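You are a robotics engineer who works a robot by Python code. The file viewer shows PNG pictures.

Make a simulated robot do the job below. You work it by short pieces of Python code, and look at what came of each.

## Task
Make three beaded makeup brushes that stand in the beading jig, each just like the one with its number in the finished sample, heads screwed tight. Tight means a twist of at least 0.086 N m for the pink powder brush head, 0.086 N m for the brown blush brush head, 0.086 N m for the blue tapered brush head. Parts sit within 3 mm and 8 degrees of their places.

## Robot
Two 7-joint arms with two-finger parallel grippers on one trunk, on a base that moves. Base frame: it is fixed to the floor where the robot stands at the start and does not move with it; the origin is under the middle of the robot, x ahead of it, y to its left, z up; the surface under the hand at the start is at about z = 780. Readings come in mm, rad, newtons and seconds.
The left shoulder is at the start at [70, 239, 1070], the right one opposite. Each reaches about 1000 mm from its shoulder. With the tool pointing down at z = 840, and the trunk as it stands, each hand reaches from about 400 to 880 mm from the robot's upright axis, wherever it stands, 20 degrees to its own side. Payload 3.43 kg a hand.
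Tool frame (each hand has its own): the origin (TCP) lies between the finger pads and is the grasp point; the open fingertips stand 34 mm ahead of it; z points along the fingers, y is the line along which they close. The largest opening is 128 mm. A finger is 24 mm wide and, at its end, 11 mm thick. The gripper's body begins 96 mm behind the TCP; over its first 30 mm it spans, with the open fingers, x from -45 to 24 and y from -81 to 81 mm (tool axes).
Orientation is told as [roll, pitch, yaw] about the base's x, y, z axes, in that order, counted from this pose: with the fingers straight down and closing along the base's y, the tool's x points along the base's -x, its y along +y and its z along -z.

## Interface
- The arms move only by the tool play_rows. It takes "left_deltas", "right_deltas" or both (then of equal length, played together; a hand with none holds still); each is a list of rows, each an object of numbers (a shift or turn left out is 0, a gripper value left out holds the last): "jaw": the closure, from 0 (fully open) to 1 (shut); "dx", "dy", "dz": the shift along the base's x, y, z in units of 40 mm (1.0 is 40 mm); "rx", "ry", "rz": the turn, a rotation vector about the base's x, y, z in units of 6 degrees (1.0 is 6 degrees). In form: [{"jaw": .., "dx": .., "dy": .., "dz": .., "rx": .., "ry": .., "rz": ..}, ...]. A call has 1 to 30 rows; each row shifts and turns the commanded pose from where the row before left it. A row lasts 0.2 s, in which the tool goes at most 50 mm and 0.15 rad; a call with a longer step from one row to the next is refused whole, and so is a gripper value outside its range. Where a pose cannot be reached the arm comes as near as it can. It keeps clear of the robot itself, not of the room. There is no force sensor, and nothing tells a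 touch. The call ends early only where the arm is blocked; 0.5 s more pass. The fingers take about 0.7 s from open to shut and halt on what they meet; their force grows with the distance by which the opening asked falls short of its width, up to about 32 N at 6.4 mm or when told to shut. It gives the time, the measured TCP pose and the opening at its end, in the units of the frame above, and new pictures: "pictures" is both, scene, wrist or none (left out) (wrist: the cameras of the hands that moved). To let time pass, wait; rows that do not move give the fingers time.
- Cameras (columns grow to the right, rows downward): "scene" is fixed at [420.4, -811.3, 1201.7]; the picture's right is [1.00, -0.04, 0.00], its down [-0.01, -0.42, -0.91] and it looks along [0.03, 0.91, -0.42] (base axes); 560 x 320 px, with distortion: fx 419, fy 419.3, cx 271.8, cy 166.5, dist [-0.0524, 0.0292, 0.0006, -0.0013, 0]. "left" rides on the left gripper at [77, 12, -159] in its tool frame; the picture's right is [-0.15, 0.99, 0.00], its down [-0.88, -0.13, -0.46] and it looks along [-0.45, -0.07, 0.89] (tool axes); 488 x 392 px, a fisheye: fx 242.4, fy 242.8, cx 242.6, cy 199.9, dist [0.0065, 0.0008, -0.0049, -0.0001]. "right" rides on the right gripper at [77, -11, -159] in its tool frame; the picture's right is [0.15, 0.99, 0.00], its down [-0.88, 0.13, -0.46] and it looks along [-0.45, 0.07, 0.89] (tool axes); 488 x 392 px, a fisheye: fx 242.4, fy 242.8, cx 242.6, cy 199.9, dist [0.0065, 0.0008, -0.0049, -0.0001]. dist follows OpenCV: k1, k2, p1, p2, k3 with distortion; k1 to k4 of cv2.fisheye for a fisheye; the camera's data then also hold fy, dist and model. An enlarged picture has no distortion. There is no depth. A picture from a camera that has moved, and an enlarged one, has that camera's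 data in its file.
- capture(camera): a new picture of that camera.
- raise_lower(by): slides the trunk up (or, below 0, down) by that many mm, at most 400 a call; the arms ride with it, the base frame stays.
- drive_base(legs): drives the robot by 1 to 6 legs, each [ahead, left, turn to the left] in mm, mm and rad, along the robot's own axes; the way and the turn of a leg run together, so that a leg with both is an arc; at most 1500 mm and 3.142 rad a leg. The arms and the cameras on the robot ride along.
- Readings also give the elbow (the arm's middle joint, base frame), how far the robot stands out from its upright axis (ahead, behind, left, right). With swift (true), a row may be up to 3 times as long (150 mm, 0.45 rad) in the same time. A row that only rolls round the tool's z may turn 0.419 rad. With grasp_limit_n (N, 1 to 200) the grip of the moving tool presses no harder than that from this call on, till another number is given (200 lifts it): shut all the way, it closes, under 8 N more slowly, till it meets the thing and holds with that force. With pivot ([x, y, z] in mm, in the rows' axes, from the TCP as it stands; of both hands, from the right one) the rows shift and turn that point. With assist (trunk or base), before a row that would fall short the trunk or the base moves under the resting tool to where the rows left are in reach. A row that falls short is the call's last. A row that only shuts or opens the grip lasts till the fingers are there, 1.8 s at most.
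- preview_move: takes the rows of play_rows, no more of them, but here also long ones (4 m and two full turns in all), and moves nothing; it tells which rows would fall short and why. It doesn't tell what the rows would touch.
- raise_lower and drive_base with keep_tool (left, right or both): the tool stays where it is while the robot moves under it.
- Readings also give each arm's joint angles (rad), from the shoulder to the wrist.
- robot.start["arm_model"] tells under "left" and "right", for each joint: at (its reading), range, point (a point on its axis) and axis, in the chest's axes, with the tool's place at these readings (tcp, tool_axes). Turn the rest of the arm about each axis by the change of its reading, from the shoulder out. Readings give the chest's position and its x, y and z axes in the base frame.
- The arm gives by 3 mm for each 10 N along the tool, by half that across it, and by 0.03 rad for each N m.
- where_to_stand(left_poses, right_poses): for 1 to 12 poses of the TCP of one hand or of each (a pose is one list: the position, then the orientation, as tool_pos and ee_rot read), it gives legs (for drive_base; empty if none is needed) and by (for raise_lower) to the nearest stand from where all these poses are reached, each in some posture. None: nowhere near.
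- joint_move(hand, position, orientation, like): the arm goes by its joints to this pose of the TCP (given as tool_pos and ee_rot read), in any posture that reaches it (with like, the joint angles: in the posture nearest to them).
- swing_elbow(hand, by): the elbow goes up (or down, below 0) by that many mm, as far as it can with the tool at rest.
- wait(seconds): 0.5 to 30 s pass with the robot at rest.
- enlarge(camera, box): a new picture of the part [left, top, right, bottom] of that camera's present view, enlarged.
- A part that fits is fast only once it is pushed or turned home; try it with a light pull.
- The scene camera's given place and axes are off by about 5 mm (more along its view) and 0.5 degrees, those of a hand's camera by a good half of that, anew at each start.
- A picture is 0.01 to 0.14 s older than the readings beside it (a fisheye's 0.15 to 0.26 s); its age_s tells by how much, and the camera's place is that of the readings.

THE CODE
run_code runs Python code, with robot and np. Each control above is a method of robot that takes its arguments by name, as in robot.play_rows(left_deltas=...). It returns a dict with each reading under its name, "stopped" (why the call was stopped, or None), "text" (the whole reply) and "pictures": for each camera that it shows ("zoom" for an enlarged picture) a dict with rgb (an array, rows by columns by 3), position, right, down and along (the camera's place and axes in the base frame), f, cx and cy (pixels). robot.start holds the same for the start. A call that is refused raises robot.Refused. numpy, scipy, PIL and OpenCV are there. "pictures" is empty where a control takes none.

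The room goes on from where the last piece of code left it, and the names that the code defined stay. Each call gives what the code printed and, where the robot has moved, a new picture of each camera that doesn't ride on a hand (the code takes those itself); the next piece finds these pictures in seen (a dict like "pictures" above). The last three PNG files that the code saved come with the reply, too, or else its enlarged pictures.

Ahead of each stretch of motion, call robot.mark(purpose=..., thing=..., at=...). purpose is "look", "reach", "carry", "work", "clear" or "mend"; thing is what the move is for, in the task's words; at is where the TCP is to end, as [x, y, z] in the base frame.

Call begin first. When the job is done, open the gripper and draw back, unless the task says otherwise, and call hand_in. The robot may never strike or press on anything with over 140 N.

Request:
begin()

```text
The code runs in /workdir/runs/start0.
time: 0.0
left_tool_pos: [560.4, 308.5, 1041.1]
left_ee_rot: [0.001, 0.002, 0.001]
left_opening: 127.9
left_joint angles: [1.73, 0.859, -1.21, 1.791, 1.792, -2.011, 1.002]
left_elbow: [371.2, 543.8, 1127.6]
right_tool_pos: [432.4, -88.0, 1113.0]
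right_ee_rot: [-0.003, 0.001, 0.0]
right_opening: 127.9
right_joint angles: [1.843, 0.417, -1.056, 1.984, -1.049, 2.007, -1.389]
right_elbow: [454.7, -386.6, 1193.2]
trunk travel left (down, up): [-550.0, 390.0]
robot x, y, heading: [-1.2, 2.6, -0.001]
stands out: [618.0, 299.0, 627.0, 465.0]
chest position: [5.4, 1.5, 1069.4]
chest axes: [[1.0, 0.0, -0.0041], [0.0, 1.0, -0.0008], [0.0041, 0.0008, 1.0]]
at 0 s; pictures: scene
```

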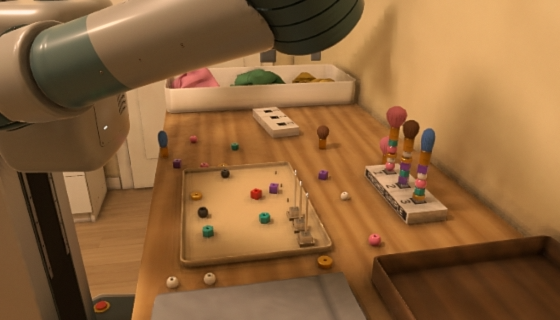

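```python
import cv2, json
from PIL import Image
print({k:(v if k not in('pictures','text') else None) for k,v in robot.start.items()})
def save(p,name,scale=1):
    im=Image.fromarray(p['rgb'])
    if scale!=1: im=im.resize((int(im.width*scale),int(im.height*scale)),Image.LANCZOS)
    im.save(name)
P={}
for c in ['scene','left','right']:
    r=robot.capture(camera=c)
    p=r['pictures'][c]; P[c+'0']=p
    print(c,{k:v for k,v in p.items() if k!='rgb'})
    save(p,c+'0.png',2.5)
```

```text
{'stopped': None, 'text': None, 'time': 0.0, 'left_tool_pos': [560.4, 308.5, 1041.1], 'left_ee_rot': [0.001, 0.002, 0.001], 'left_opening': 127.9, 'left_joint angles': [1.73, 0.859, -1.21, 1.791, 1.792, -2.011, 1.002], 'left_elbow': [371.2, 543.8, 1127.6], 'right_tool_pos': [432.4, -88.0, 1113.0], 'right_ee_rot': [-0.003, 0.001, 0.0], 'right_opening': 127.9, 'right_joint angles': [1.843, 0.417, -1.056, 1.984, -1.049, 2.007, -1.389], 'right_elbow': [454.7, -386.6, 1193.2], 'trunk travel left (down, up)': [-550.0, 390.0], 'robot x, y, heading': [-1.2, 2.6, -0.001], 'stands out': [618.0, 299.0, 627.0, 465.0], 'chest position': [5.4, 1.5, 1069.4], 'chest axes': [[1.0, 0.0, -0.0041], [0.0, 1.0, -0.0008], [0.0041, 0.0008, 1.0]], 'pictures': None, 'arm_model': {'left': {'at': [1.72997, 0.85835, -1.20951, 1.79123, 1.79315, -2.01079, 1.00164], 'range': [[-1.15192, 2.96706], [-0.40143, 2.56563], [-2.56563, 2.56563], [0.03491, 2.51327], [-2.86234, 2.86234], [-2.00713, 2.00713], [-3.00197, 3.00197]], 'point': [[65.7, 162.4, 0.8], [65.7, 238.5, 0.8], [148.5, 335.8, 14.6], [362.9, 542.7, 61.7], [440.2, 480.3, 114.6], [551.1, 305.8, 212.7], [551.5, 305.8, 157.7]], 'axis': [[0.0, -1.0, -0.0008], [-0.1625, -0.0008, 0.9867], [-0.645, -0.7567, -0.1068], [0.4159, -0.2303, -0.8797], [-0.4845, 0.7625, -0.4287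], [-0.8423, -0.5389, -0.0066], [-0.0072, -0.001, 1.0]], 'slides': [False, False, False, False, False, False, False], 'tcp': [552.8, 306.0, -23.3], 'tool_axes': [[-1.0, 0.0, -0.0072], [0.0, 1.0, 0.001], [0.0072, 0.001, -1.0]]}, 'right': {'at': [1.84307, 0.41801, -1.05575, 1.98461, -1.04912, 2.00765, -1.39015], 'range': [[-1.15192, 2.96706], [-0.40143, 2.56563], [-2.56563, 2.56563], [0.03491, 2.51327], [-2.86234, 2.86234], [-2.00713, 2.00713], [-3.00197, 3.00197]], 'point': [[65.7, -164.2, 0.5], [65.7, -240.3, 0.4], [178.7, -292.5, 32.4], [449.0, -388.4, 125.7], [460.2, -294.1, 186.2], [422.3, -90.1, 282.9], [422.7, -90.1, 227.9]], 'axis': [[0.0, -1.0, -0.0008], [0.2729, 0.0008, -0.9621], [0.8792, -0.4061, 0.249], [-0.4298, -0.4508, 0.7823], [-0.1654, 0.8911, 0.4226], [-0.9838, -0.1794, -0.0068], [0.0068, 0.0007, -1.0]], 'slides': [False, False, False, False, False, False, False], 'tcp': [423.9, -90.0, 46.9], 'tool_axes': [[-1.0, 0.0003, -0.0068], [0.0003, 1.0, 0.0007], [0.0068, 0.0007, -1.0]]}}}
scene {'position': array([ 420.4, -811.3, 1201.7]), 'right': array([ 0.9994, -0.0355,  0.    ]), 'down': array([-0.0149, -0.419 , -0.9078]), 'along': array([ 0.0322,  0.9073, -0.4193]), 'f': 419.0, 'cx': 271.8, 'cy': 166.5, 'fy': 419.3, 'dist': array([-0.0524,  0.0292,  0.0006, -0.0013,  0.    ]), 'model': 'radial', 'age_s': 0.033}
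left {'position': array([ 483.9,  319.5, 1199.9]), 'right': array([ 0.1466,  0.9892, -0.0011]), 'down': array([ 0.8815, -0.1301,  0.454 ]), 'along': array([ 0.449 , -0.0675, -0.891 ]), 'f': 242.4, 'cx': 242.6, 'cy': 199.9, 'fy': 242.8, 'dist': array([ 0.0065,  0.0008, -0.0049, -0.0001]), 'model': 'fisheye', 'age_s': 0.25}
right {'position': array([ 356.5,  -98.8, 1272.7]), 'right': array([-1.472e-01,  9.891e-01, -7.000e-04]), 'down': array([0.8805, 0.1314, 0.4555]), 'along': array([ 0.4506,  0.0665, -0.8902]), 'f': 242.4, 'cx': 242.6, 'cy': 199.9, 'fy': 242.8, 'dist': array([ 0.0065,  0.0008, -0.0049, -0.0001]), 'model': 'fisheye', 'age_s': 0.211}
at 0 s; pictures: scene0.png, left0.png, right0.png
```

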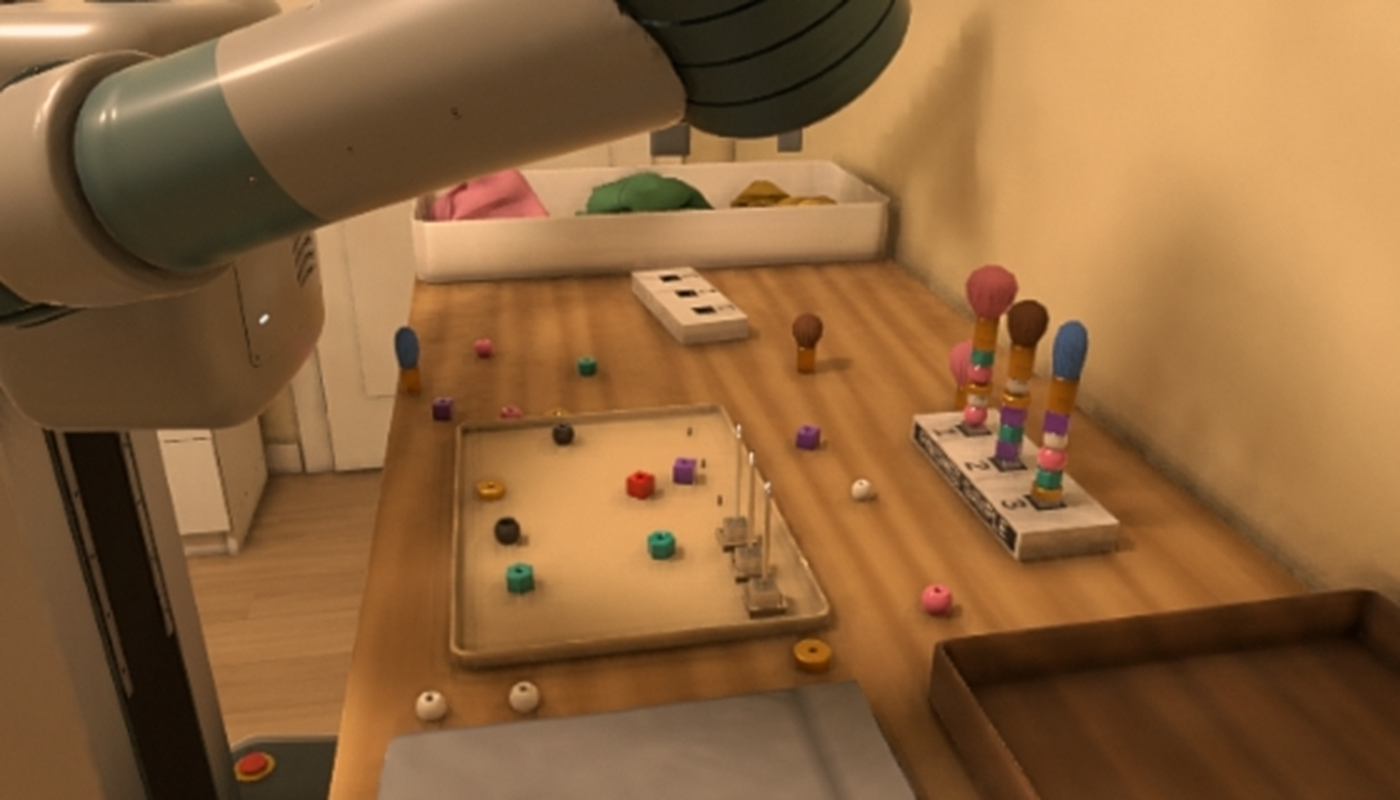

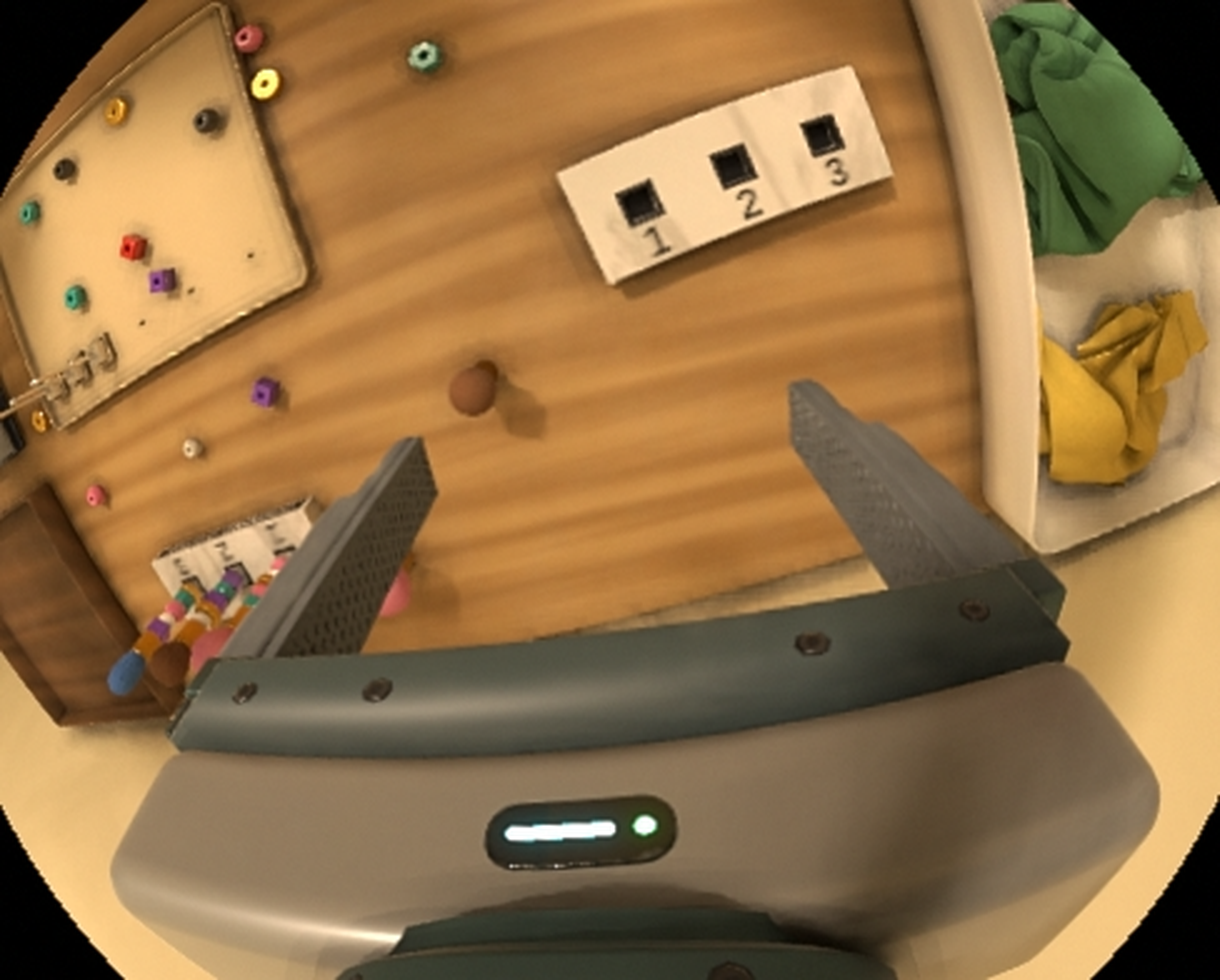

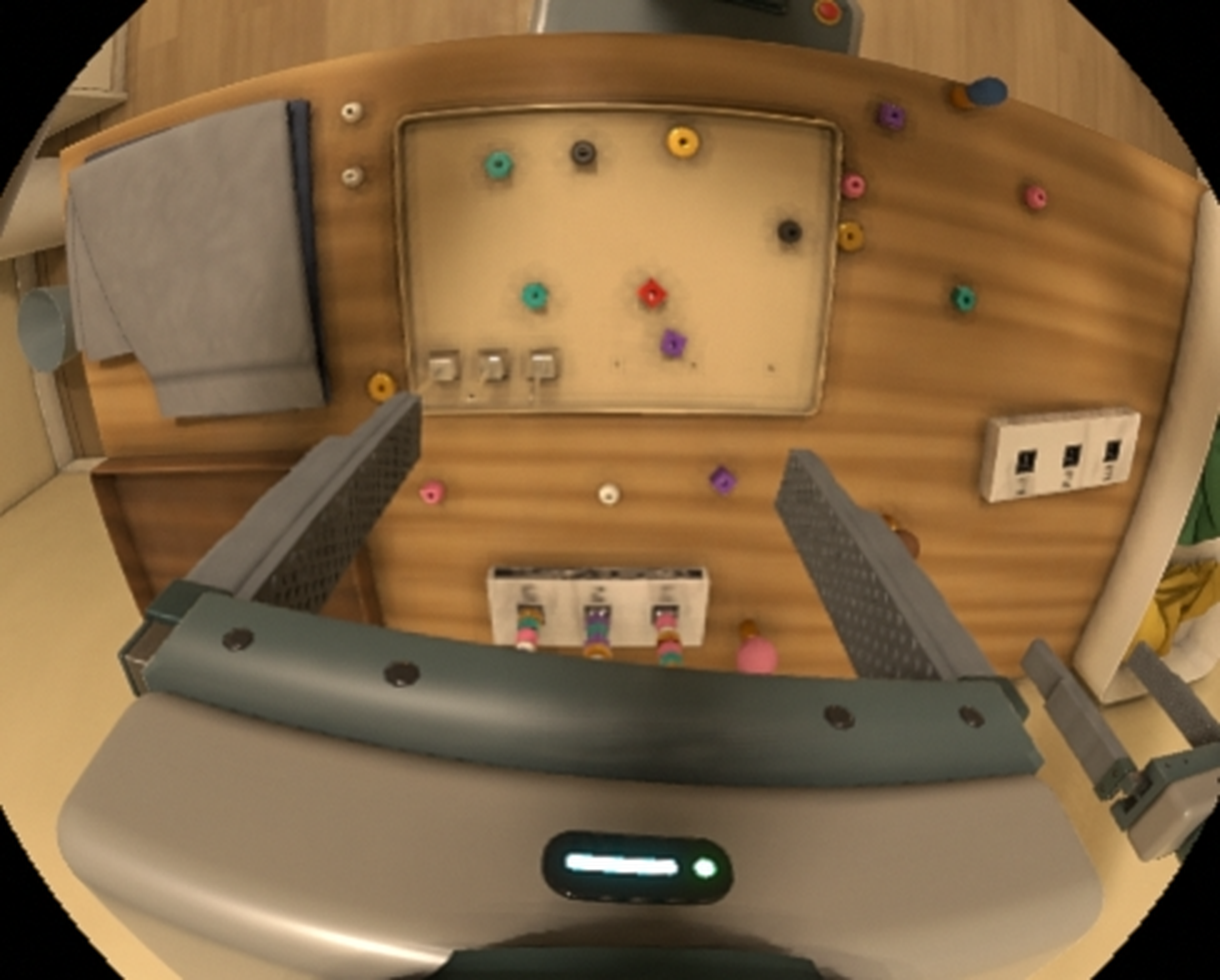

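```python
def zoom(cam,box,name=None):
    r=robot.enlarge(camera=cam,box=box)
    p=r['pictures']['zoom']
    if name: save(p,name); P[name]=p
    return p
p=zoom('scene',[365,95,455,225],'z_sample.png'); print(p['rgb'].shape,{k:v for k,v in p.items() if k!='rgb'})
p=zoom('scene',[265,160,345,260],'z_rods.png');print(p['rgb'].shape)
p=zoom('scene',[150,115,290,215],'z_a.png');print(p['rgb'].shape)
```

```text
(318, 560, 3) {'position': array([ 420.4, -811.3, 1201.7]), 'right': array([ 0.9994, -0.0355,  0.    ]), 'down': array([-0.0149, -0.419 , -0.9078]), 'along': array([ 0.0322,  0.9073, -0.4193]), 'f': 1015.0, 'cx': -58.0, 'cy': 175.1, 'age_s': 0.033}
(318, 560, 3)
(318, 560, 3)
at 0 s; pictures: z_sample.png, z_rods.png, z_a.png
```

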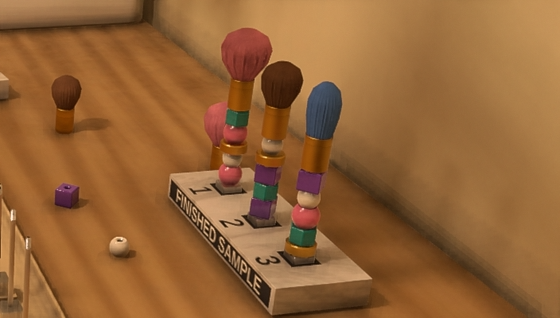

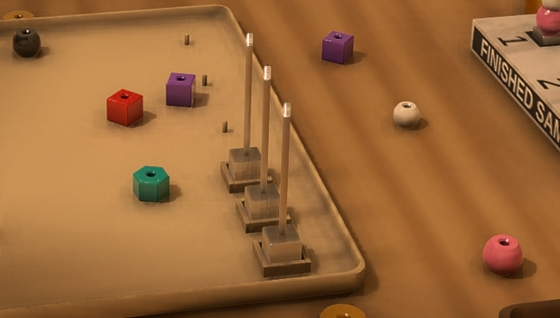

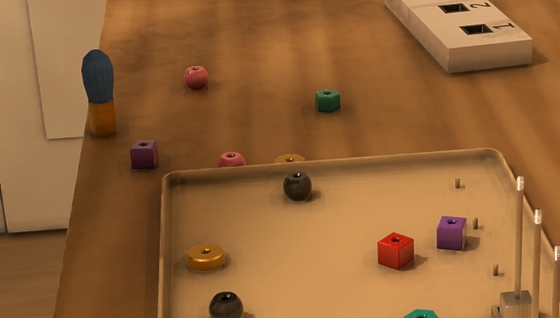

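```python
a=zoom('scene',[365,100,458,153],'s1.png')
b=zoom('scene',[365,135,458,188],'s2.png')
c=zoom('scene',[365,165,458,218],'s3.png')
for n in ['s1','s2','s3']:
    save(P[n+'.png'],n+'.png',2)
```

```text
at 0 s; pictures: s1.png, s2.png, s3.png
```

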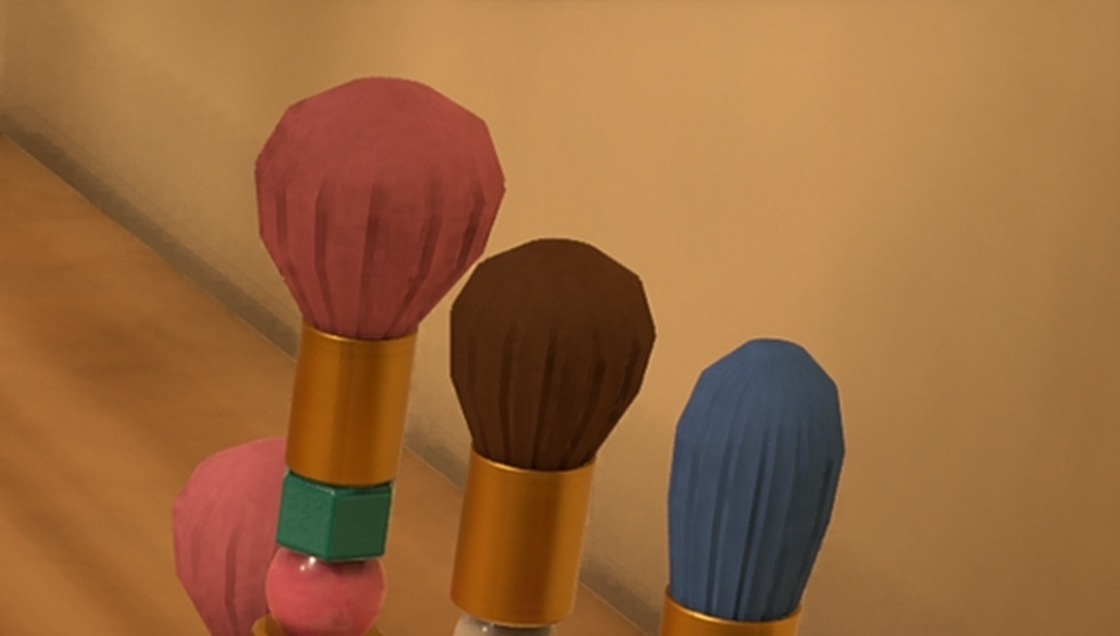

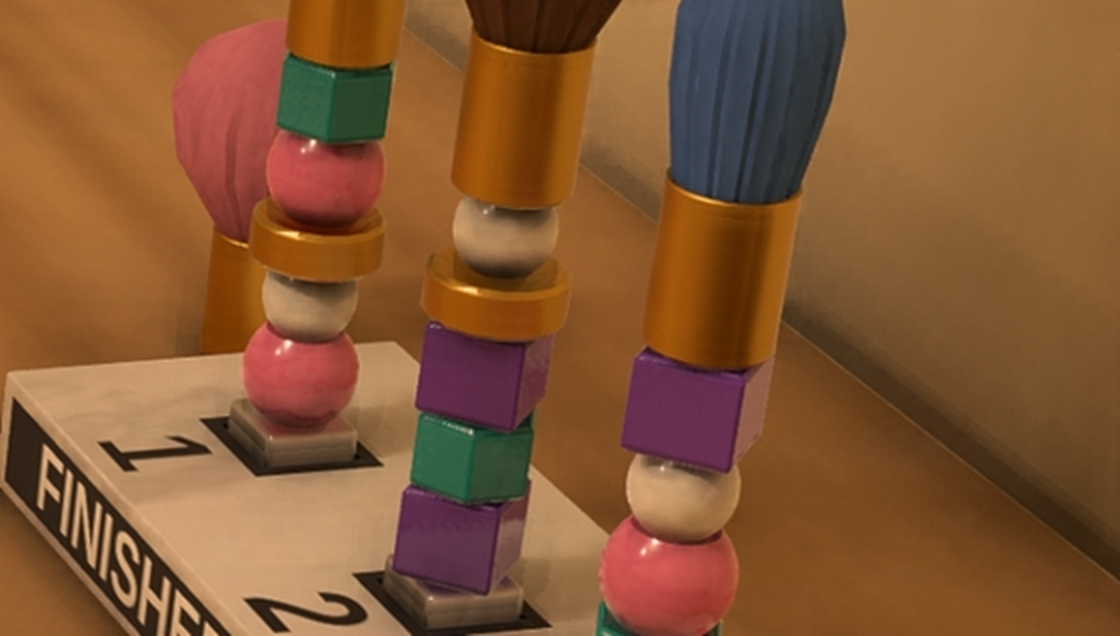

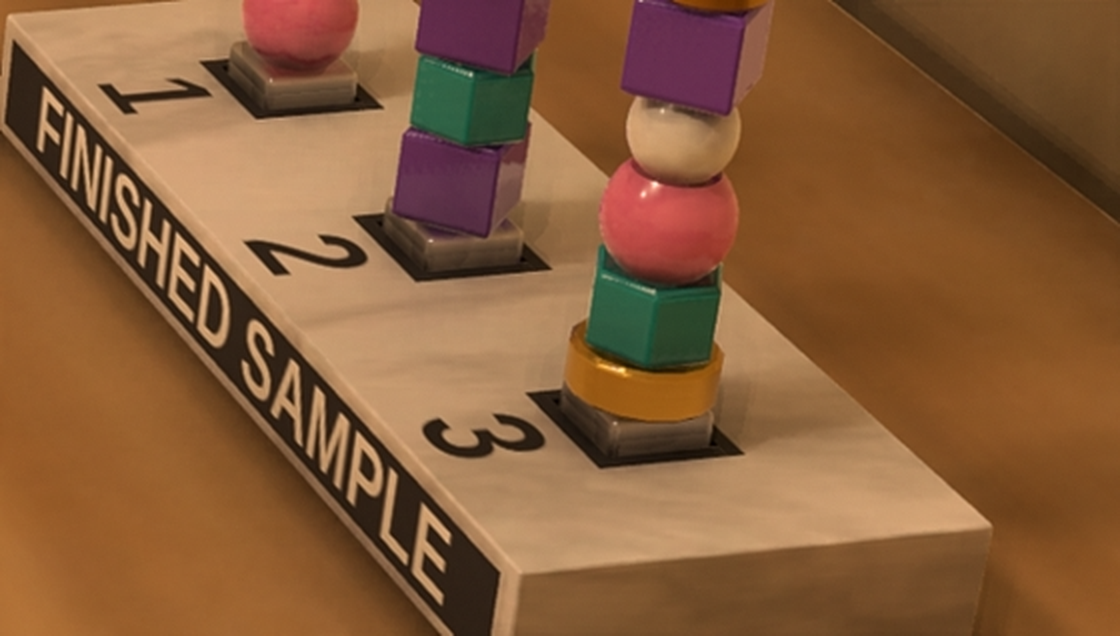

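```python
a=zoom('left',[210,15,370,125],'j1.png'); print(a['rgb'].shape,{k:v for k,v in a.items() if k!='rgb'})
b=zoom('right',[160,125,240,175],'r1.png'); print(b['rgb'].shape,{k:v for k,v in b.items() if k!='rgb'})
c=zoom('scene',[235,95,328,148],'j2.png')
for n in ['j1','r1','j2']:
    save(P[n+'.png'],n+'.png',2)
```

```text
(488, 488, 3) {'position': array([ 483.9,  319.5, 1199.9]), 'right': array([ 0.1466,  0.9892, -0.0011]), 'down': array([ 0.8815, -0.1301,  0.454 ]), 'along': array([ 0.449 , -0.0675, -0.891 ]), 'f': 531.4, 'cx': 89.5, 'cy': 617.6, 'age_s': 0.25}
(488, 488, 3) {'position': array([ 356.5,  -98.8, 1272.7]), 'right': array([-1.472e-01,  9.891e-01, -7.000e-04]), 'down': array([0.8805, 0.1314, 0.4555]), 'along': array([ 0.4506,  0.0665, -0.8902]), 'f': 1372.9, 'cx': 502.5, 'cy': 542.3, 'age_s': 0.211}
at 0 s; pictures: j1.png, r1.png, j2.png
```

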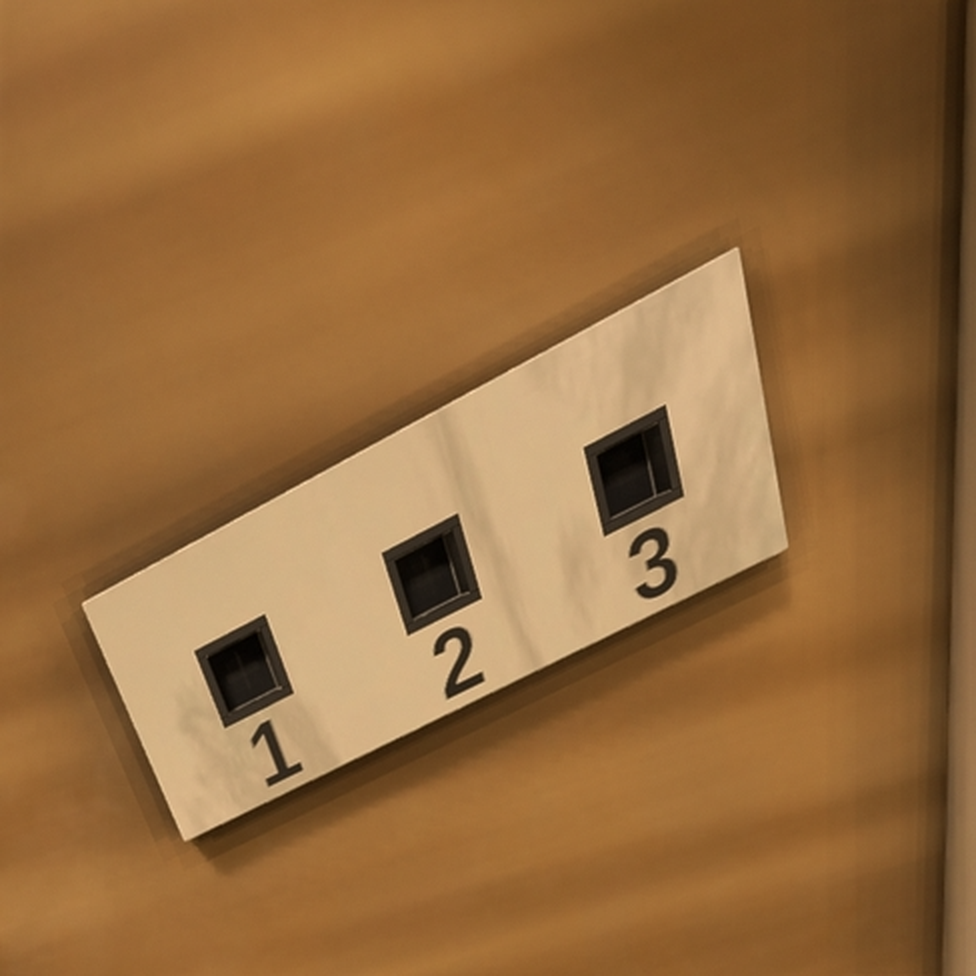

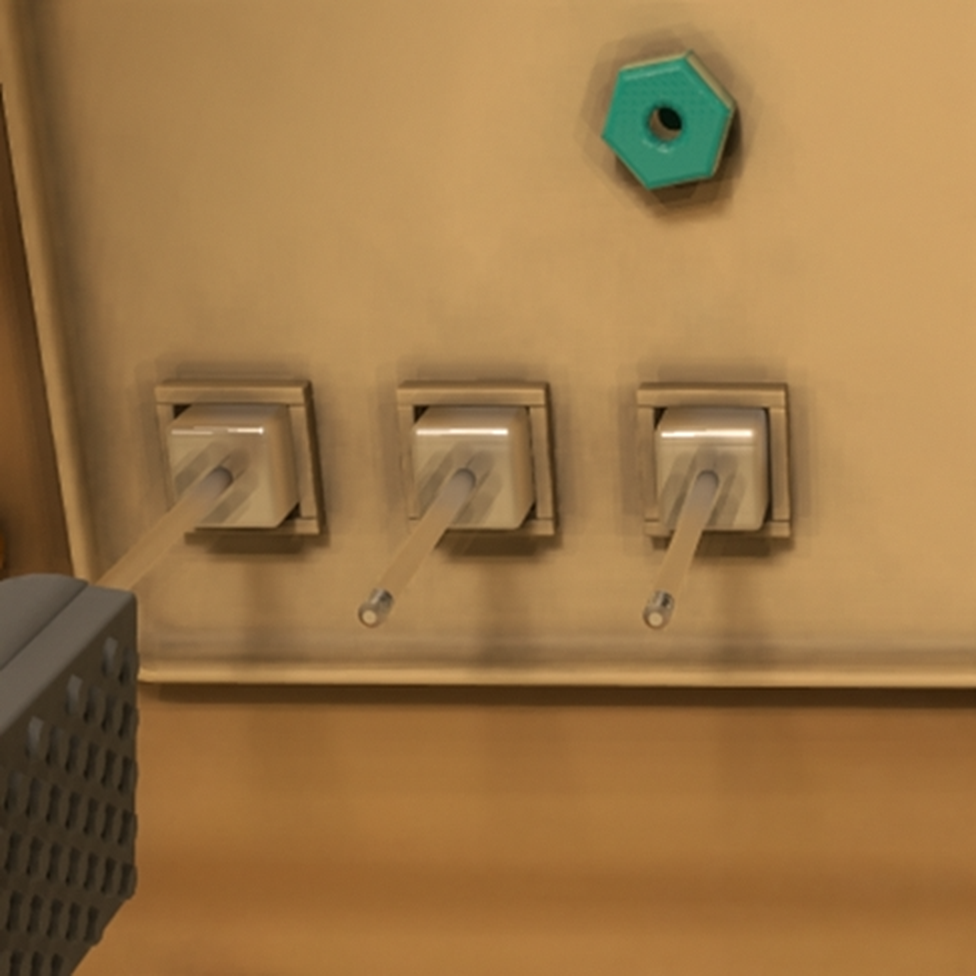

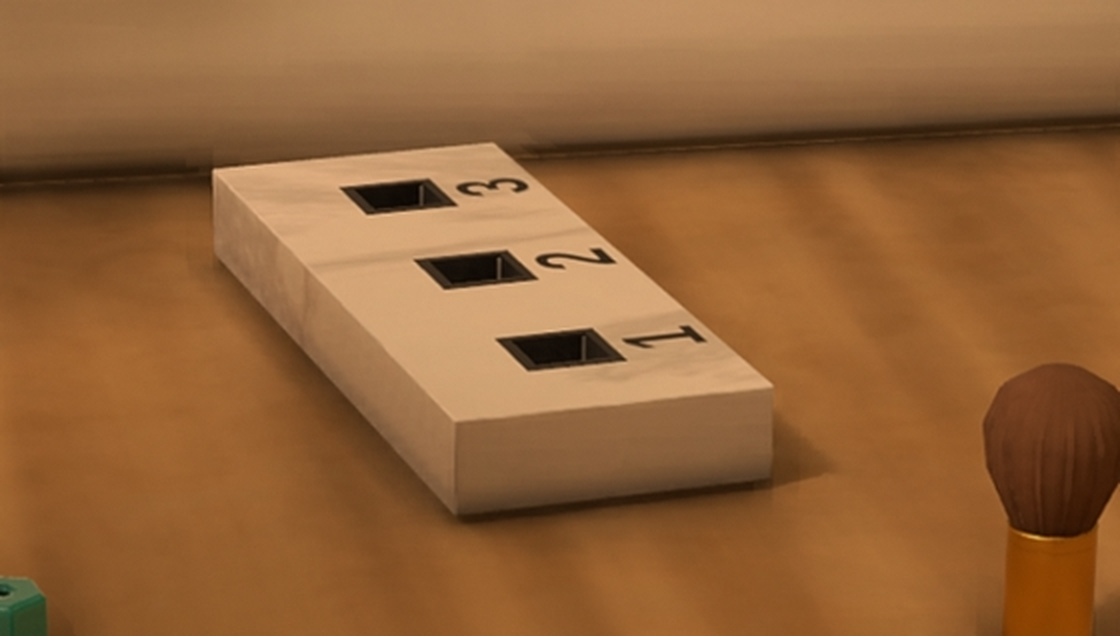

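```python
lib = r'''
import numpy as np, cv2
from PIL import Image, ImageDraw
from scipy.spatial.transform import Rotation as Rot
from scipy.optimize import least_squares
np.set_printoptions(precision=2,suppress=True,linewidth=160)
def camR(p):
    R=np.array([p['right'],p['down'],p['along']],float).T
    u,s,vt=np.linalg.svd(R); return u@vt
def Kof(p): return np.array([[p['f'],0,p['cx']],[0,p.get('fy',p['f']),p['cy']],[0,0,1.]])
def ray(p,uv):
    uv=np.array(uv,float).reshape(1,1,2); K=Kof(p)
    m=p.get('model')
    if m=='fisheye': n=cv2.fisheye.undistortPoints(uv,K,np.array(p['dist'],float)).ravel()
    elif m=='radial': n=cv2.undistortPoints(uv,K,np.array(p['dist'],float)).ravel()
    else: n=np.array([(uv[0,0,0]-K[0,2])/K[0,0],(uv[0,0,1]-K[1,2])/K[1,1]])
    d=camR(p)@np.array([n[0],n[1],1.]); return np.array(p['position'],float),d/np.linalg.norm(d)
def proj(p,X):
    X=np.atleast_2d(np.array(X,float)); c=(X-np.array(p['position']))@camR(p); K=Kof(p); m=p.get('model')
    if m=='fisheye':
        r=np.hypot(c[:,0],c[:,1]); th=np.arctan2(r,c[:,2]); k=p['dist']
        td=th*(1+k[0]*th**2+k[1]*th**4+k[2]*th**6+k[3]*th**8); s=td/np.maximum(r,1e-9)
        o=np.c_[c[:,0]*s*K[0,0]+K[0,2],c[:,1]*s*K[1,1]+K[1,2]]
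    elif m=='radial': o=cv2.projectPoints(c,np.zeros(3),np.zeros(3),K,np.array(p['dist'],float))[0].reshape(-1,2)
    else: o=np.c_[c[:,0]/c[:,2]*K[0,0]+K[0,2],c[:,1]/c[:,2]*K[1,1]+K[1,2]]
    return o[0] if len(o)==1 else o
def onz(p,uv,z):
    o,d=ray(p,uv); return o+d*(z-o[2])/d[2]
def tri(obs):
    A=np.zeros((3,3));b=np.zeros(3);rs=[ray(p,uv) for p,uv in obs]
    for o,d in rs:
        M=np.eye(3)-np.outer(d,d);A+=M;b+=M@o
    X=np.linalg.solve(A,b)
    return X,[round(float(np.linalg.norm(np.cross(X-o,d))),2) for o,d in rs]
'''
open('lib.py','w').write(lib); exec(lib)
S,L,Rr=P['scene0'],P['left0'],P['right0']
f=lambda u,v:((u+.5)/2.5-.5,(v+.5)/2.5-.5)
raw={
'pinkA':((484,348),None,(1036,197)),
'greenA':((587,366),(424,56),(964,298)),
'purpA':((442,408),None,(891,116)),
'pinkB':((511,415),(249,39),(853,186)),
'goldB':(None,(265,84),(850,236)),
'black1':((563,433),(207,121),(790,232)),
'goldT':((490,489),(116,111),(682,142)),
'black2':((507,530),(65,169),(583,153)),
'greenT1':((520,577),(30,213),(499,164)),
'greenT2':((661,544),(76,298),(535,296)),
'red':((640,484),(133,247),(652,293)),
'purpT':((684,470),(162,281),(673,344)),
'purpC':((808,437),(265,392),(723,480)),
'whiteC':((862,489),(192,448),(609,494)),
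'pinkC':((936,599),(96,495),(432,492)),
'goldC':((812,654),(40,420),(381,386)),
'white1':((430,705),None,(351,111)),
'white2':((524,696),None,(352,176)),
}
OB={}
for k,v in raw.items():
    obs=[(c,f(*uv)) for c,uv in zip((S,L,Rr),v) if uv]
    X,e=tri(obs); OB[k]=X
    print(k,X,e,' right on 787:',onz(Rr,f(*v[2]),787))
```

```text
pinkA [241.78 275.12 787.07] [0.59, 0.59]  right on 787: [241.17 275.19 787.  ]
greenA [355.2  217.76 789.35] [3.93, 5.18, 1.84]  right on 787: [356.84 220.29 787.  ]
purpA [223.76 112.78 788.01] [0.19, 0.19]  right on 787: [223.29 113.21 787.  ]
pinkB [291.34  89.88 791.1 ] [1.88, 3.69, 1.9]  right on 787: [292.7   91.14 787.  ]
goldB [331.94  97.12 790.26] [2.76, 2.76]  right on 787: [334.39  97.34 787.  ]
black1 [342.5   44.62 792.96] [2.51, 4.01, 1.53]  right on 787: [343.84  46.04 787.  ]
goldT [289.25 -51.18 789.05] [2.16, 3.79, 1.68]  right on 787: [290.64 -51.3  787.  ]
black2 [ 311.16 -123.43  792.33] [2.42, 3.52, 1.28]  right on 787: [ 311.71 -124.46  787.  ]
greenT1 [ 327.17 -186.53  791.68] [2.68, 3.25, 0.63]  right on 787: [ 327.46 -187.66  787.  ]
greenT2 [ 427.83 -145.51  790.79] [1.94, 3.68, 1.78]  right on 787: [ 430.15 -146.36  787.  ]
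red [411.96 -54.87 792.88] [2.38, 4.16, 1.84]  right on 787: [414.49 -54.6  787.  ]
purpT [449.44 -31.48 792.96] [1.9, 4.28, 2.51]  right on 787: [453.19 -30.64 787.  ]
purpC [563.27  36.08 788.45] [2.87, 5.29, 2.57]  right on 787: [566.68  36.98 787.  ]
whiteC [593.63 -61.92 787.25] [2.93, 4.63, 1.72]  right on 787: [595.66 -61.95 787.  ]
pinkC [ 614.47 -222.03  788.49] [2.36, 4.31, 1.99]  right on 787: [ 617.46 -223.16  787.  ]
goldC [ 520.99 -273.23  784.76] [2.74, 3.66, 0.99]  right on 787: [ 521.19 -272.94  787.  ]
white1 [ 288.35 -316.19  787.16] [0.98, 0.98]  right on 787: [ 287.34 -316.44  787.  ]
white2 [ 343.45 -309.24  786.68] [0.88, 0.88]  right on 787: [ 342.59 -309.21  787.  ]
at 0 s; pictures: none, as the robot has not moved
```

```python
def zat(cam,uv,w,name=None):
    if cam=='scene':
        h=w*318/560; W,H=560,320
    else: h=w; W,H=488,392
    l=min(max(uv[0]-w/2,0),W-w); t=min(max(uv[1]-h/2,0),H-h)
    return zoom(cam,[l,t,l+w,t+h],name)
a=zat('scene',(300,195),93,'a.png'); b=zat('scene',(300,228),93,'b.png')
c=zat('scene',(170,148),93,'c.png'); d=zat('scene',(322,138),93,'d.png')
for q in (a,b,c,d): print(q['f'],q['cx'],q['cy'])
im=np.vstack([np.hstack([a['rgb'],c['rgb']]),np.hstack([b['rgb'],d['rgb']])])
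Image.fromarray(im).resize((1120*3//2,636*3//2),Image.LANCZOS).save('m1.png')
e=zat('left',(292,66),70,'e.png'); save(e,'e.png',2); print(e['f'],e['cx'],e['cy'])
g=zat('left',(195,157),70,'g.png'); save(g,'g.png',2); print(g['f'],g['cx'],g['cy'])
```

```text
2518.3 109.7 -12.7
2513.7 109.5 -210.7
2502.3 890.4 270.2
2509.1 -22.1 330.3
1096.7 -31.1 961.1
1548.0 568.3 536.8
at 0 s; pictures: m1.png, e.png, g.png
```

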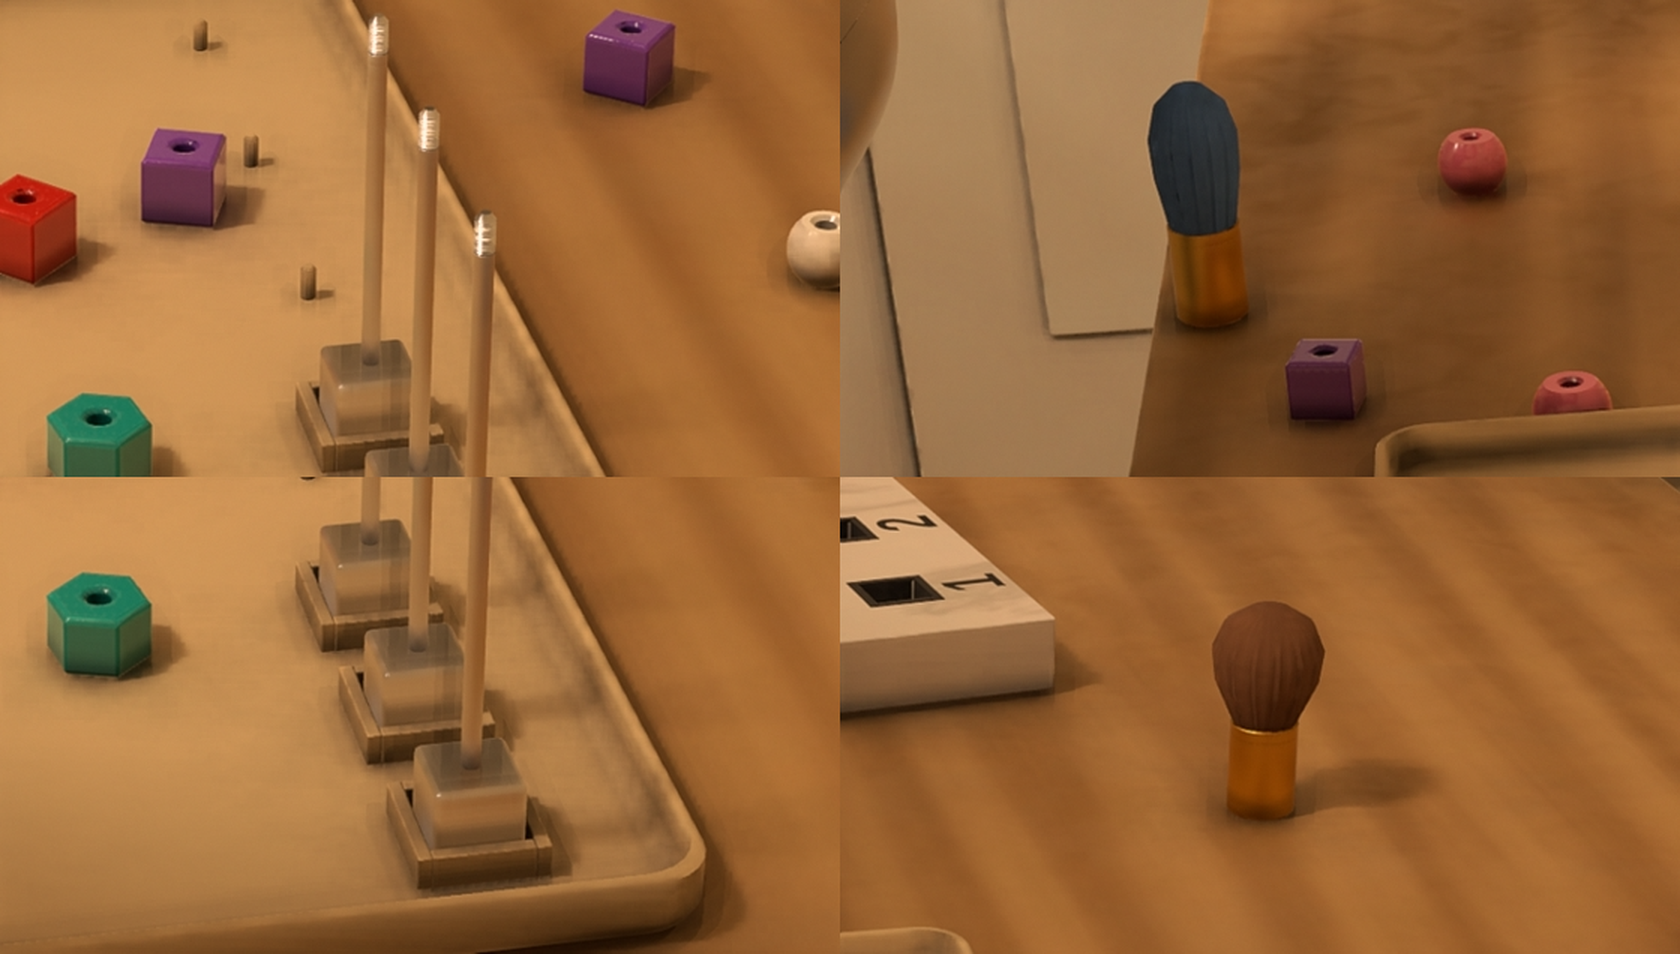

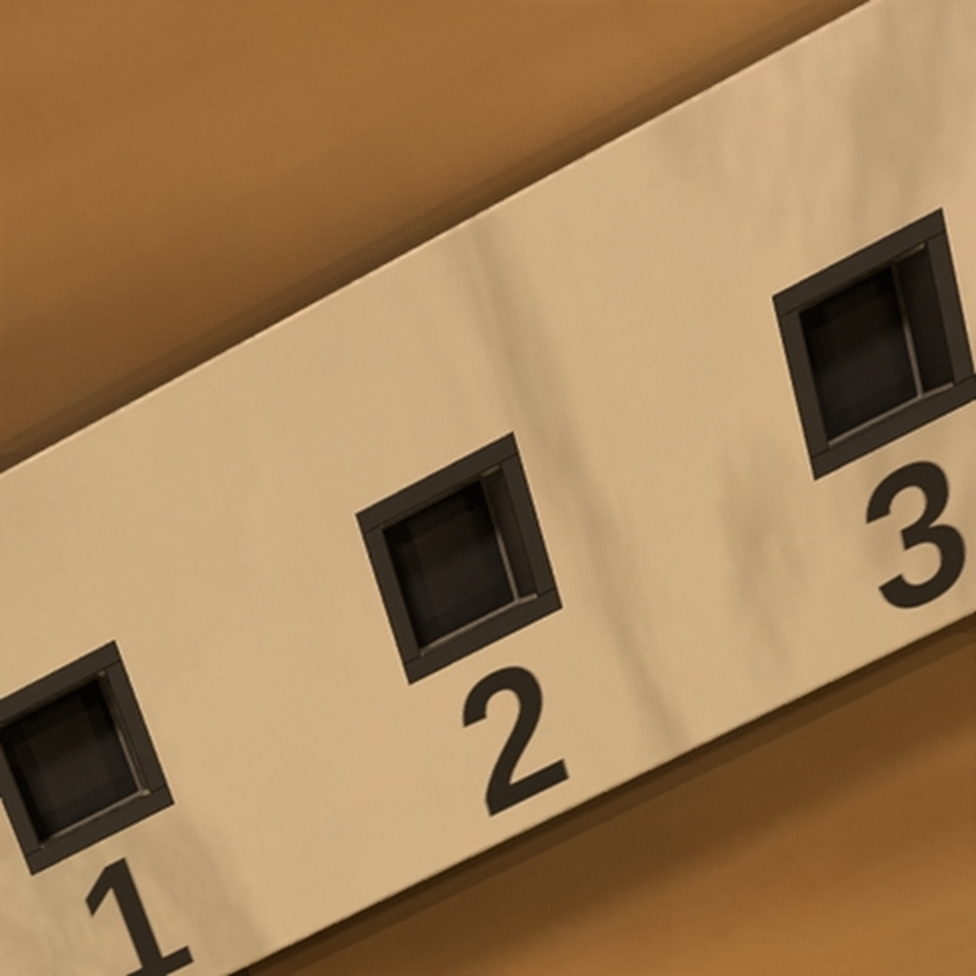

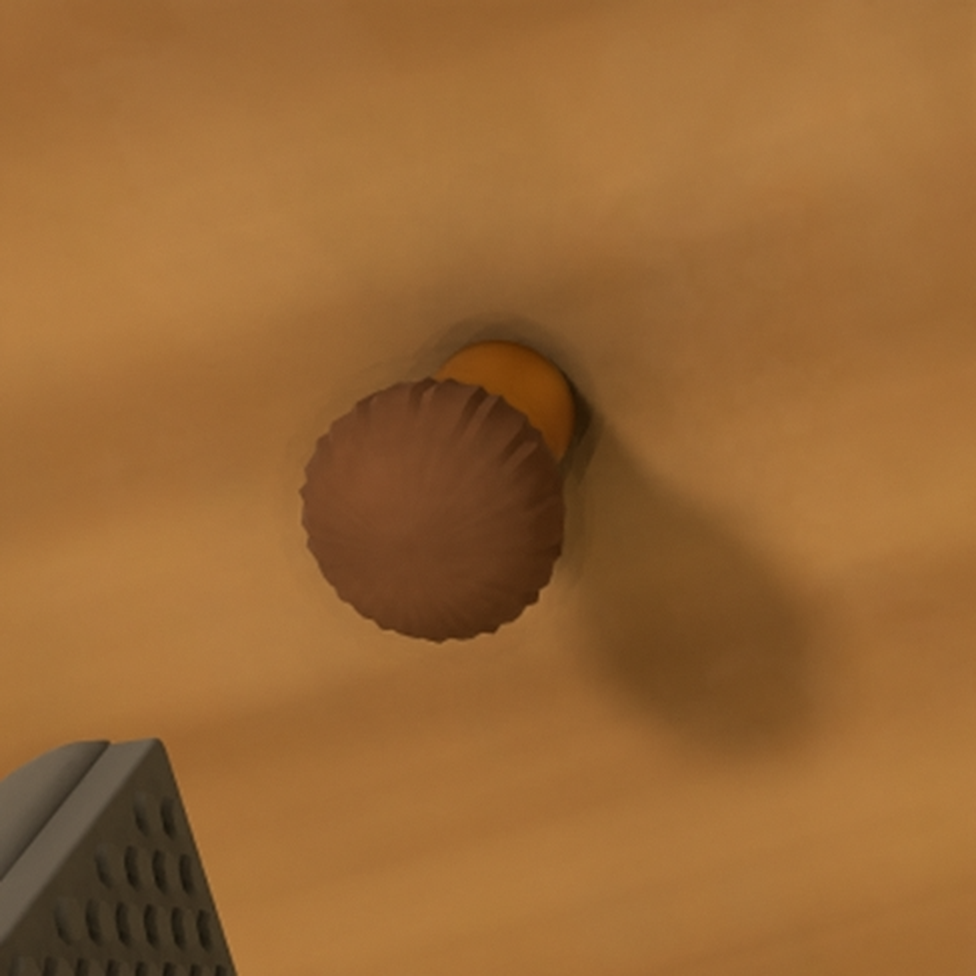

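```python
h=lambda u,v,s=2:((u+.5)/s-.5,(v+.5)/s-.5)
j1,j2,r1=P['j1.png'],P['j2.png'],P['r1.png']
jc=[((82,604),(456,421)),((185,841),(773,387)),((788,548),(494,143)),((738,247),(213,170))]
JC=[]
for a_,b_ in jc:
    X,e=tri([(j1,h(*a_)),(j2,h(*b_))]); JC.append(X); print('corner',X,e,onz(j1,h(*a_),800),onz(j2,h(*b_),800))
for a_,b_ in [((244.5,671),(561,349)),((432.5,574),(476,269)),((633.5,470),(398,197))]:
    print('sock',*tri([(j1,h(*a_)),(j2,h(*b_))]),onz(j1,h(*a_),800))
print(np.linalg.norm(JC[0]-JC[1]),np.linalg.norm(JC[1]-JC[2]))
e_=P['e.png']
sq=[onz(e_,h(*u),800) for u in [(356,514),(513,432),(563,607),(409,685)]]; print([np.linalg.norm(sq[i]-sq[i-1]) for i in range(4)])
sq=[onz(e_,h(*u),800) for u in [(380,527),(502,462),(538,596),(419,659)]]; print([np.linalg.norm(sq[i]-sq[i-1]) for i in range(4)])
A,B=P['a.png'],P['b.png']
for t,tt in [((379,17),(655,618)),((429,109),(371,617))]:
    print('tip',*tri([(A,h(*t,1.5)),(r1,h(*tt))]))
for t,tt in [((371,359),(707,483)),((419,644-477+0),(462,482)),((471,763-477),(219,481))]:
    print('foot top',*tri([(A if t[1]==359 else B,h(*t,1.5)),(r1,h(*tt))]))
sq=[onz(r1,h(*u),799) for u in [(657,433),(757,433),(757,531),(657,531)]]; print([np.linalg.norm(sq[i]-sq[i-1]) for i in range(4)],sq)
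C,D=P['c.png'],P['d.png']
print('blue base',onz(C,h(1212-840,311,1.5),780),'brown',onz(D,h(1261-840,808-477,1.5),780))
print('blue',*tri([(C,h(1212-840,311,1.5)),(Rr,f(962,96))]))
print('brown',*tri([(D,h(1261-840,808-477,1.5)),(P['g.png'],h(503,415))]))
print('pink',onz(Rr,f(748,630),780), *tri([(P['s1.png'],h(268,520)),(Rr,f(757,658))]))
print('sample',[onz(Rr,f(*u),800) for u in [(490,568),(707,570),(703,645),(495,645)]])
print('tray',[onz(Rr,f(*u),790) for u in [(397,120),(840,122),(820,412),(415,412)]])
print('table edge',[onz(Rr,f(*u),780) for u in [(200,100),(600,35),(900,68),(1150,155)]])
print('bin',[onz(L,f(*u),850) for u in [(950,30),(1000,250),(1030,500)]],[onz(S,f(*u),780) for u in [(420,282),(885,260)]])
```

```text
corner [458.16 291.68 804.54] [4.37, 4.37] [453.45 291.62 800.  ] [462.96 303.15 800.  ]
corner [534.2  313.94 803.28] [4.48, 4.48] [530.08 314.19 800.  ] [539.77 324.38 800.  ]
corner [476.35 513.31 804.89] [4.94, 4.94] [471.26 516.19 800.  ] [481.97 528.24 800.  ]
corner [400.37 490.71 805.77] [4.56, 4.56] [394.42 494.   800.  ] [404.6  505.69 800.  ]
sock [485.02 340.87 804.68] [4.77, 4.77] [480.22 341.44 800.  ]
sock [466.93 402.84 805.15] [4.87, 4.87] [461.78 404.31 800.  ]
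sock [448.86 464.24 805.44] [4.91, 4.91] [443.38 466.78 800.  ]
79.2419699237439 207.60416517387702
[np.float64(25.223778226578364), np.float64(25.244466051531727), np.float64(25.176446612107007), np.float64(25.425052581171915)]
[np.float64(19.330663498682878), np.float64(19.74417463240186), np.float64(19.164920763720307), np.float64(19.704533859523067)]
tip [ 486.9  -132.2   879.16] [0.39, 0.39]
tip [ 492.81 -173.77  879.46] [0.35, 0.35]
foot top [ 487.25 -132.12  800.39] [0.24, 0.24]
foot top [ 493.29 -174.18  800.78] [0.29, 0.29]
foot top [ 499.22 -215.96  800.61] [0.14, 0.14]
[np.float64(17.27175462585229), np.float64(17.281776150916915), np.float64(17.257124333807603), np.float64(17.567874392609642)] [array([ 479.96, -141.63,  799.  ]), array([ 477.42, -124.54,  799.  ]), array([ 494.58, -122.7 ,  799.  ]), array([ 497.17, -140.08,  799.  ])]
blue base [182.07 174.77 780.  ] brown [590.82 212.32 780.  ]
blue [178.5 182.3 777.2] [1.79, 1.79]
brown [587.15 215.36 777.82] [4.27, 4.27]
pink [736.64 108.86 780.  ] [729.08 105.49 834.35] [0.32, 0.32]
sample [array([ 682.93, -162.62,  800.  ]), array([654.64,  40.44, 800.  ]), array([746.16,  58.49, 800.  ]), array([ 778.47, -153.55,  800.  ])]
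tray [array([ 295.7 , -274.05,  790.  ]), array([243.53,  69.17, 790.  ]), array([487.98, 107.8 , 790.  ]), array([ 540.45, -239.9 ,  790.  ])]
table edge [array([ 264.06, -479.29,  780.  ]), array([ 211.07, -126.4 ,  780.  ]), array([175.22, 117.63, 780.  ]), array([128.69, 432.11, 780.  ])]
bin [array([375.2 , 544.69, 850.  ]), array([518.84, 568.72, 850.  ]), array([707.59, 616.92, 850.  ])] [array([120.23, 543.94, 780.  ]), array([764.32, 625.32, 780.  ])]
at 0 s; pictures: none, as the robot has not moved
```

```python
print('tip3',*tri([(A,h(485,212,1.5)),({'position':[499.22,-215.96,2000],'right':[1,0,0],'down':[0,-1,0],'along':[0,0,-1],'f':1,'cx':0,'cy':0},(0,0))]))
print([onz(Rr,f(*u),800) for u in [(1026,461),(1071,455),(1112,451)]])
keys={'blue':(180,178,826),'pinkH':(733,107,826),'s3':(447,466,850),'s3h':(447,466,960),'s1':(483,341,850),'white1':(288,-316,816),'goldT':(290,-51,818),'purpA':(224,113,816),'pinkA':(242,275,816),'pinkC':(616,-222,816),'goldC':(521,-273,816),'greenT1':(327,-187,818)}
for hand in ['left','right']:
    for yaw in [0.15]:
        r=robot.where_to_stand(**{hand+'_poses':[list(v)+[0,0,yaw] for v in keys.values()]})
        print(hand,yaw,r['text'])
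for hand in ['left','right']:
    ks=[k for k in keys if k not in('pinkH',)]
    r=robot.where_to_stand(**{hand+'_poses':[list(keys[k])+[0,0,0.15] for k in ks]})
    print(hand,'no pink head',r['text'])
```

```text
tip3 [ 499.12 -215.95  880.01] [0.11, 0.11]
[array([489.54, 346.54, 800.  ]), array([471.35, 408.56, 800.  ]), array([454.28, 473.44, 800.  ])]
left 0.15 legs: [[75.0, -75.0, 0.0], [0.0, 0.0, -0.262]]
by: 300.0
right 0.15 legs: [[75.0, 150.0, 0.0], [0.0, 0.0, 0.524]]
by: 300.0
left no pink head legs: [[75.0, -225.0, 0.0]]
by: 300.0
right no pink head legs: [[75.0, 150.0, 0.0], [0.0, 0.0, 0.262]]
by: 300.0
at 0 s; pictures: scene
```

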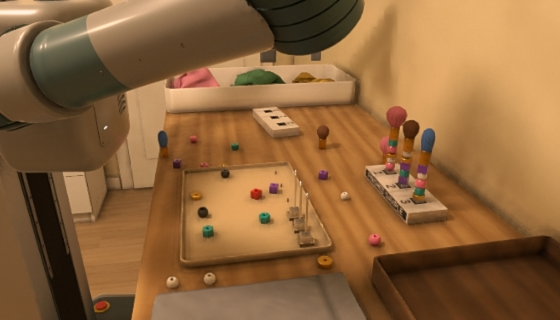

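```python
import time
st=robot.start
def emul(hand,stand,pts,other=None):
    # pts in world (x,y,z,yaw), stand (dx,dy,dth,dz) -> rows from the present pose
    dx,dy,dth,dz=stand; cur=np.array(st[hand+'_tool_pos']); cy=0; rows=[]
    Rz=Rot.from_euler('z',-dth)
    for p in pts:
        q=Rz.apply(np.array(p[:3])-[dx,dy,dz]); y=p[3]-dth
        d=(q-cur)/40; rows.append(dict(dx=float(d[0]),dy=float(d[1]),dz=float(d[2]),rz=float(np.degrees(y-cy)/6))); cur=q; cy=y
    kw={hand+'_deltas':rows}
    if other is not None:
        oh='left' if hand=='right' else 'right'
        d=(np.array(other)-np.array(st[oh+'_tool_pos']))/40
        kw[oh+'_deltas']=[dict(dx=float(d[0]),dy=float(d[1]),dz=float(d[2]))]+[{'dx':0}]*(len(rows)-1)
    return robot.preview_move(**kw)
t=time.time()
r=emul('right',(0,200,0,300),[(490,-130,950,.15),(490,-130,860,.15),(490,-130,950,.15),(450,470,950,.28),(450,470,850,.28),(450,470,950,.28),(180,178,930,.15),(180,178,826,.15)],other=(400,560,800))
print(r.keys()); print(r['text'],time.time()-t)
```

```text
dict_keys(['stopped', 'text', 'right hand would fall short', 'pictures'])
right hand would fall short: row 7 (row 7: the arm would meet the robot's body; short by 6.0 mm and 0.0 rad; another posture of the arm reaches the last pose; with assist the robot looks for a place from which the rows are in reach) 0.9683258533477783
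at 0 s; pictures: scene
```

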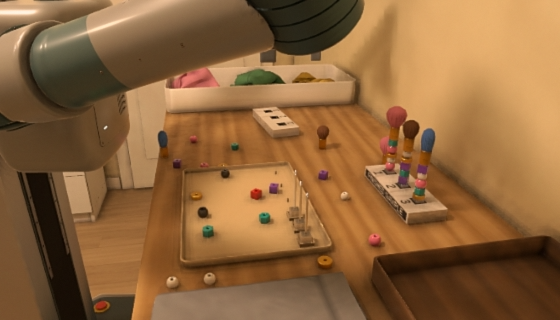

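```python
items={'blue':(180,178,826),'pinkH':(733,107,826),'white1':(288,-316,815),'goldT':(290,-51,817),'purpA':(224,113,815),'pinkA':(242,275,815),'pinkC':(616,-222,815),'goldC':(521,-273,815),'greenT1':(327,-187,817)}
def test(hand,stand,other,yaw=0.28,names=None):
    out=[]
    for k,v in items.items():
        if names and k not in names: continue
        pts=[(450,470,950,.28),(450,470,850,.28),(450,470,950,.28),(v[0],v[1],900,yaw),(v[0],v[1],v[2],yaw),(v[0],v[1],900,yaw),(485,343,950,.28)]
        r=emul(hand,stand,pts,other)
        if 'fall short' in r['text'] and 'no row' not in r['text']: out.append((k,r['text'][:150]))
    return out
print(emul('left',(0,-100,0,300),[(450,470,950,.28)],other=(350,-560,900))['text'])
for stand in [(0,-100,0,300),(-30,-120,0,270),(0,-150,0,300)]:
    print('left',stand)
    for o in test('left',stand,(350,-560,900)): print('   ',o)
```

```text
every row is in reach
left (0, -100, 0, 300)
    ('blue', 'left hand would fall short: row 4, 5, 6, 7 (row 4: joint 4 at its end (1 is at the shoulder); short by 113.0 mm and 0.0 rad; another posture of the ar')
    ('purpA', 'left hand would fall short: row 4, 5, 6, 7 (row 4: joint 4 at its end (1 is at the shoulder); short by 107.0 mm and 0.0 rad; another posture of the ar')
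left (-30, -120, 0, 270)
    ('blue', 'left hand would fall short: row 4, 5, 6, 7 (row 4: joint 4 at its end (1 is at the shoulder); short by 101.0 mm and 0.0 rad; another posture of the ar')
    ('purpA', 'left hand would fall short: row 4, 5, 6, 7 (row 4: joint 4 at its end (1 is at the shoulder); short by 96.0 mm and 0.0 rad; another posture of the arm')
left (0, -150, 0, 300)
    ('blue', 'left hand would fall short: row 4, 5, 6, 7 (row 4: joint 4 at its end (1 is at the shoulder); short by 79.0 mm and 0.0 rad; another posture of the arm')
    ('purpA', 'left hand would fall short: row 4, 6, 7 (row 4: joint 4 at its end (1 is at the shoulder); short by 83.0 mm and 0.0 rad; another posture of the arm re')
at 0 s; pictures: scene
```

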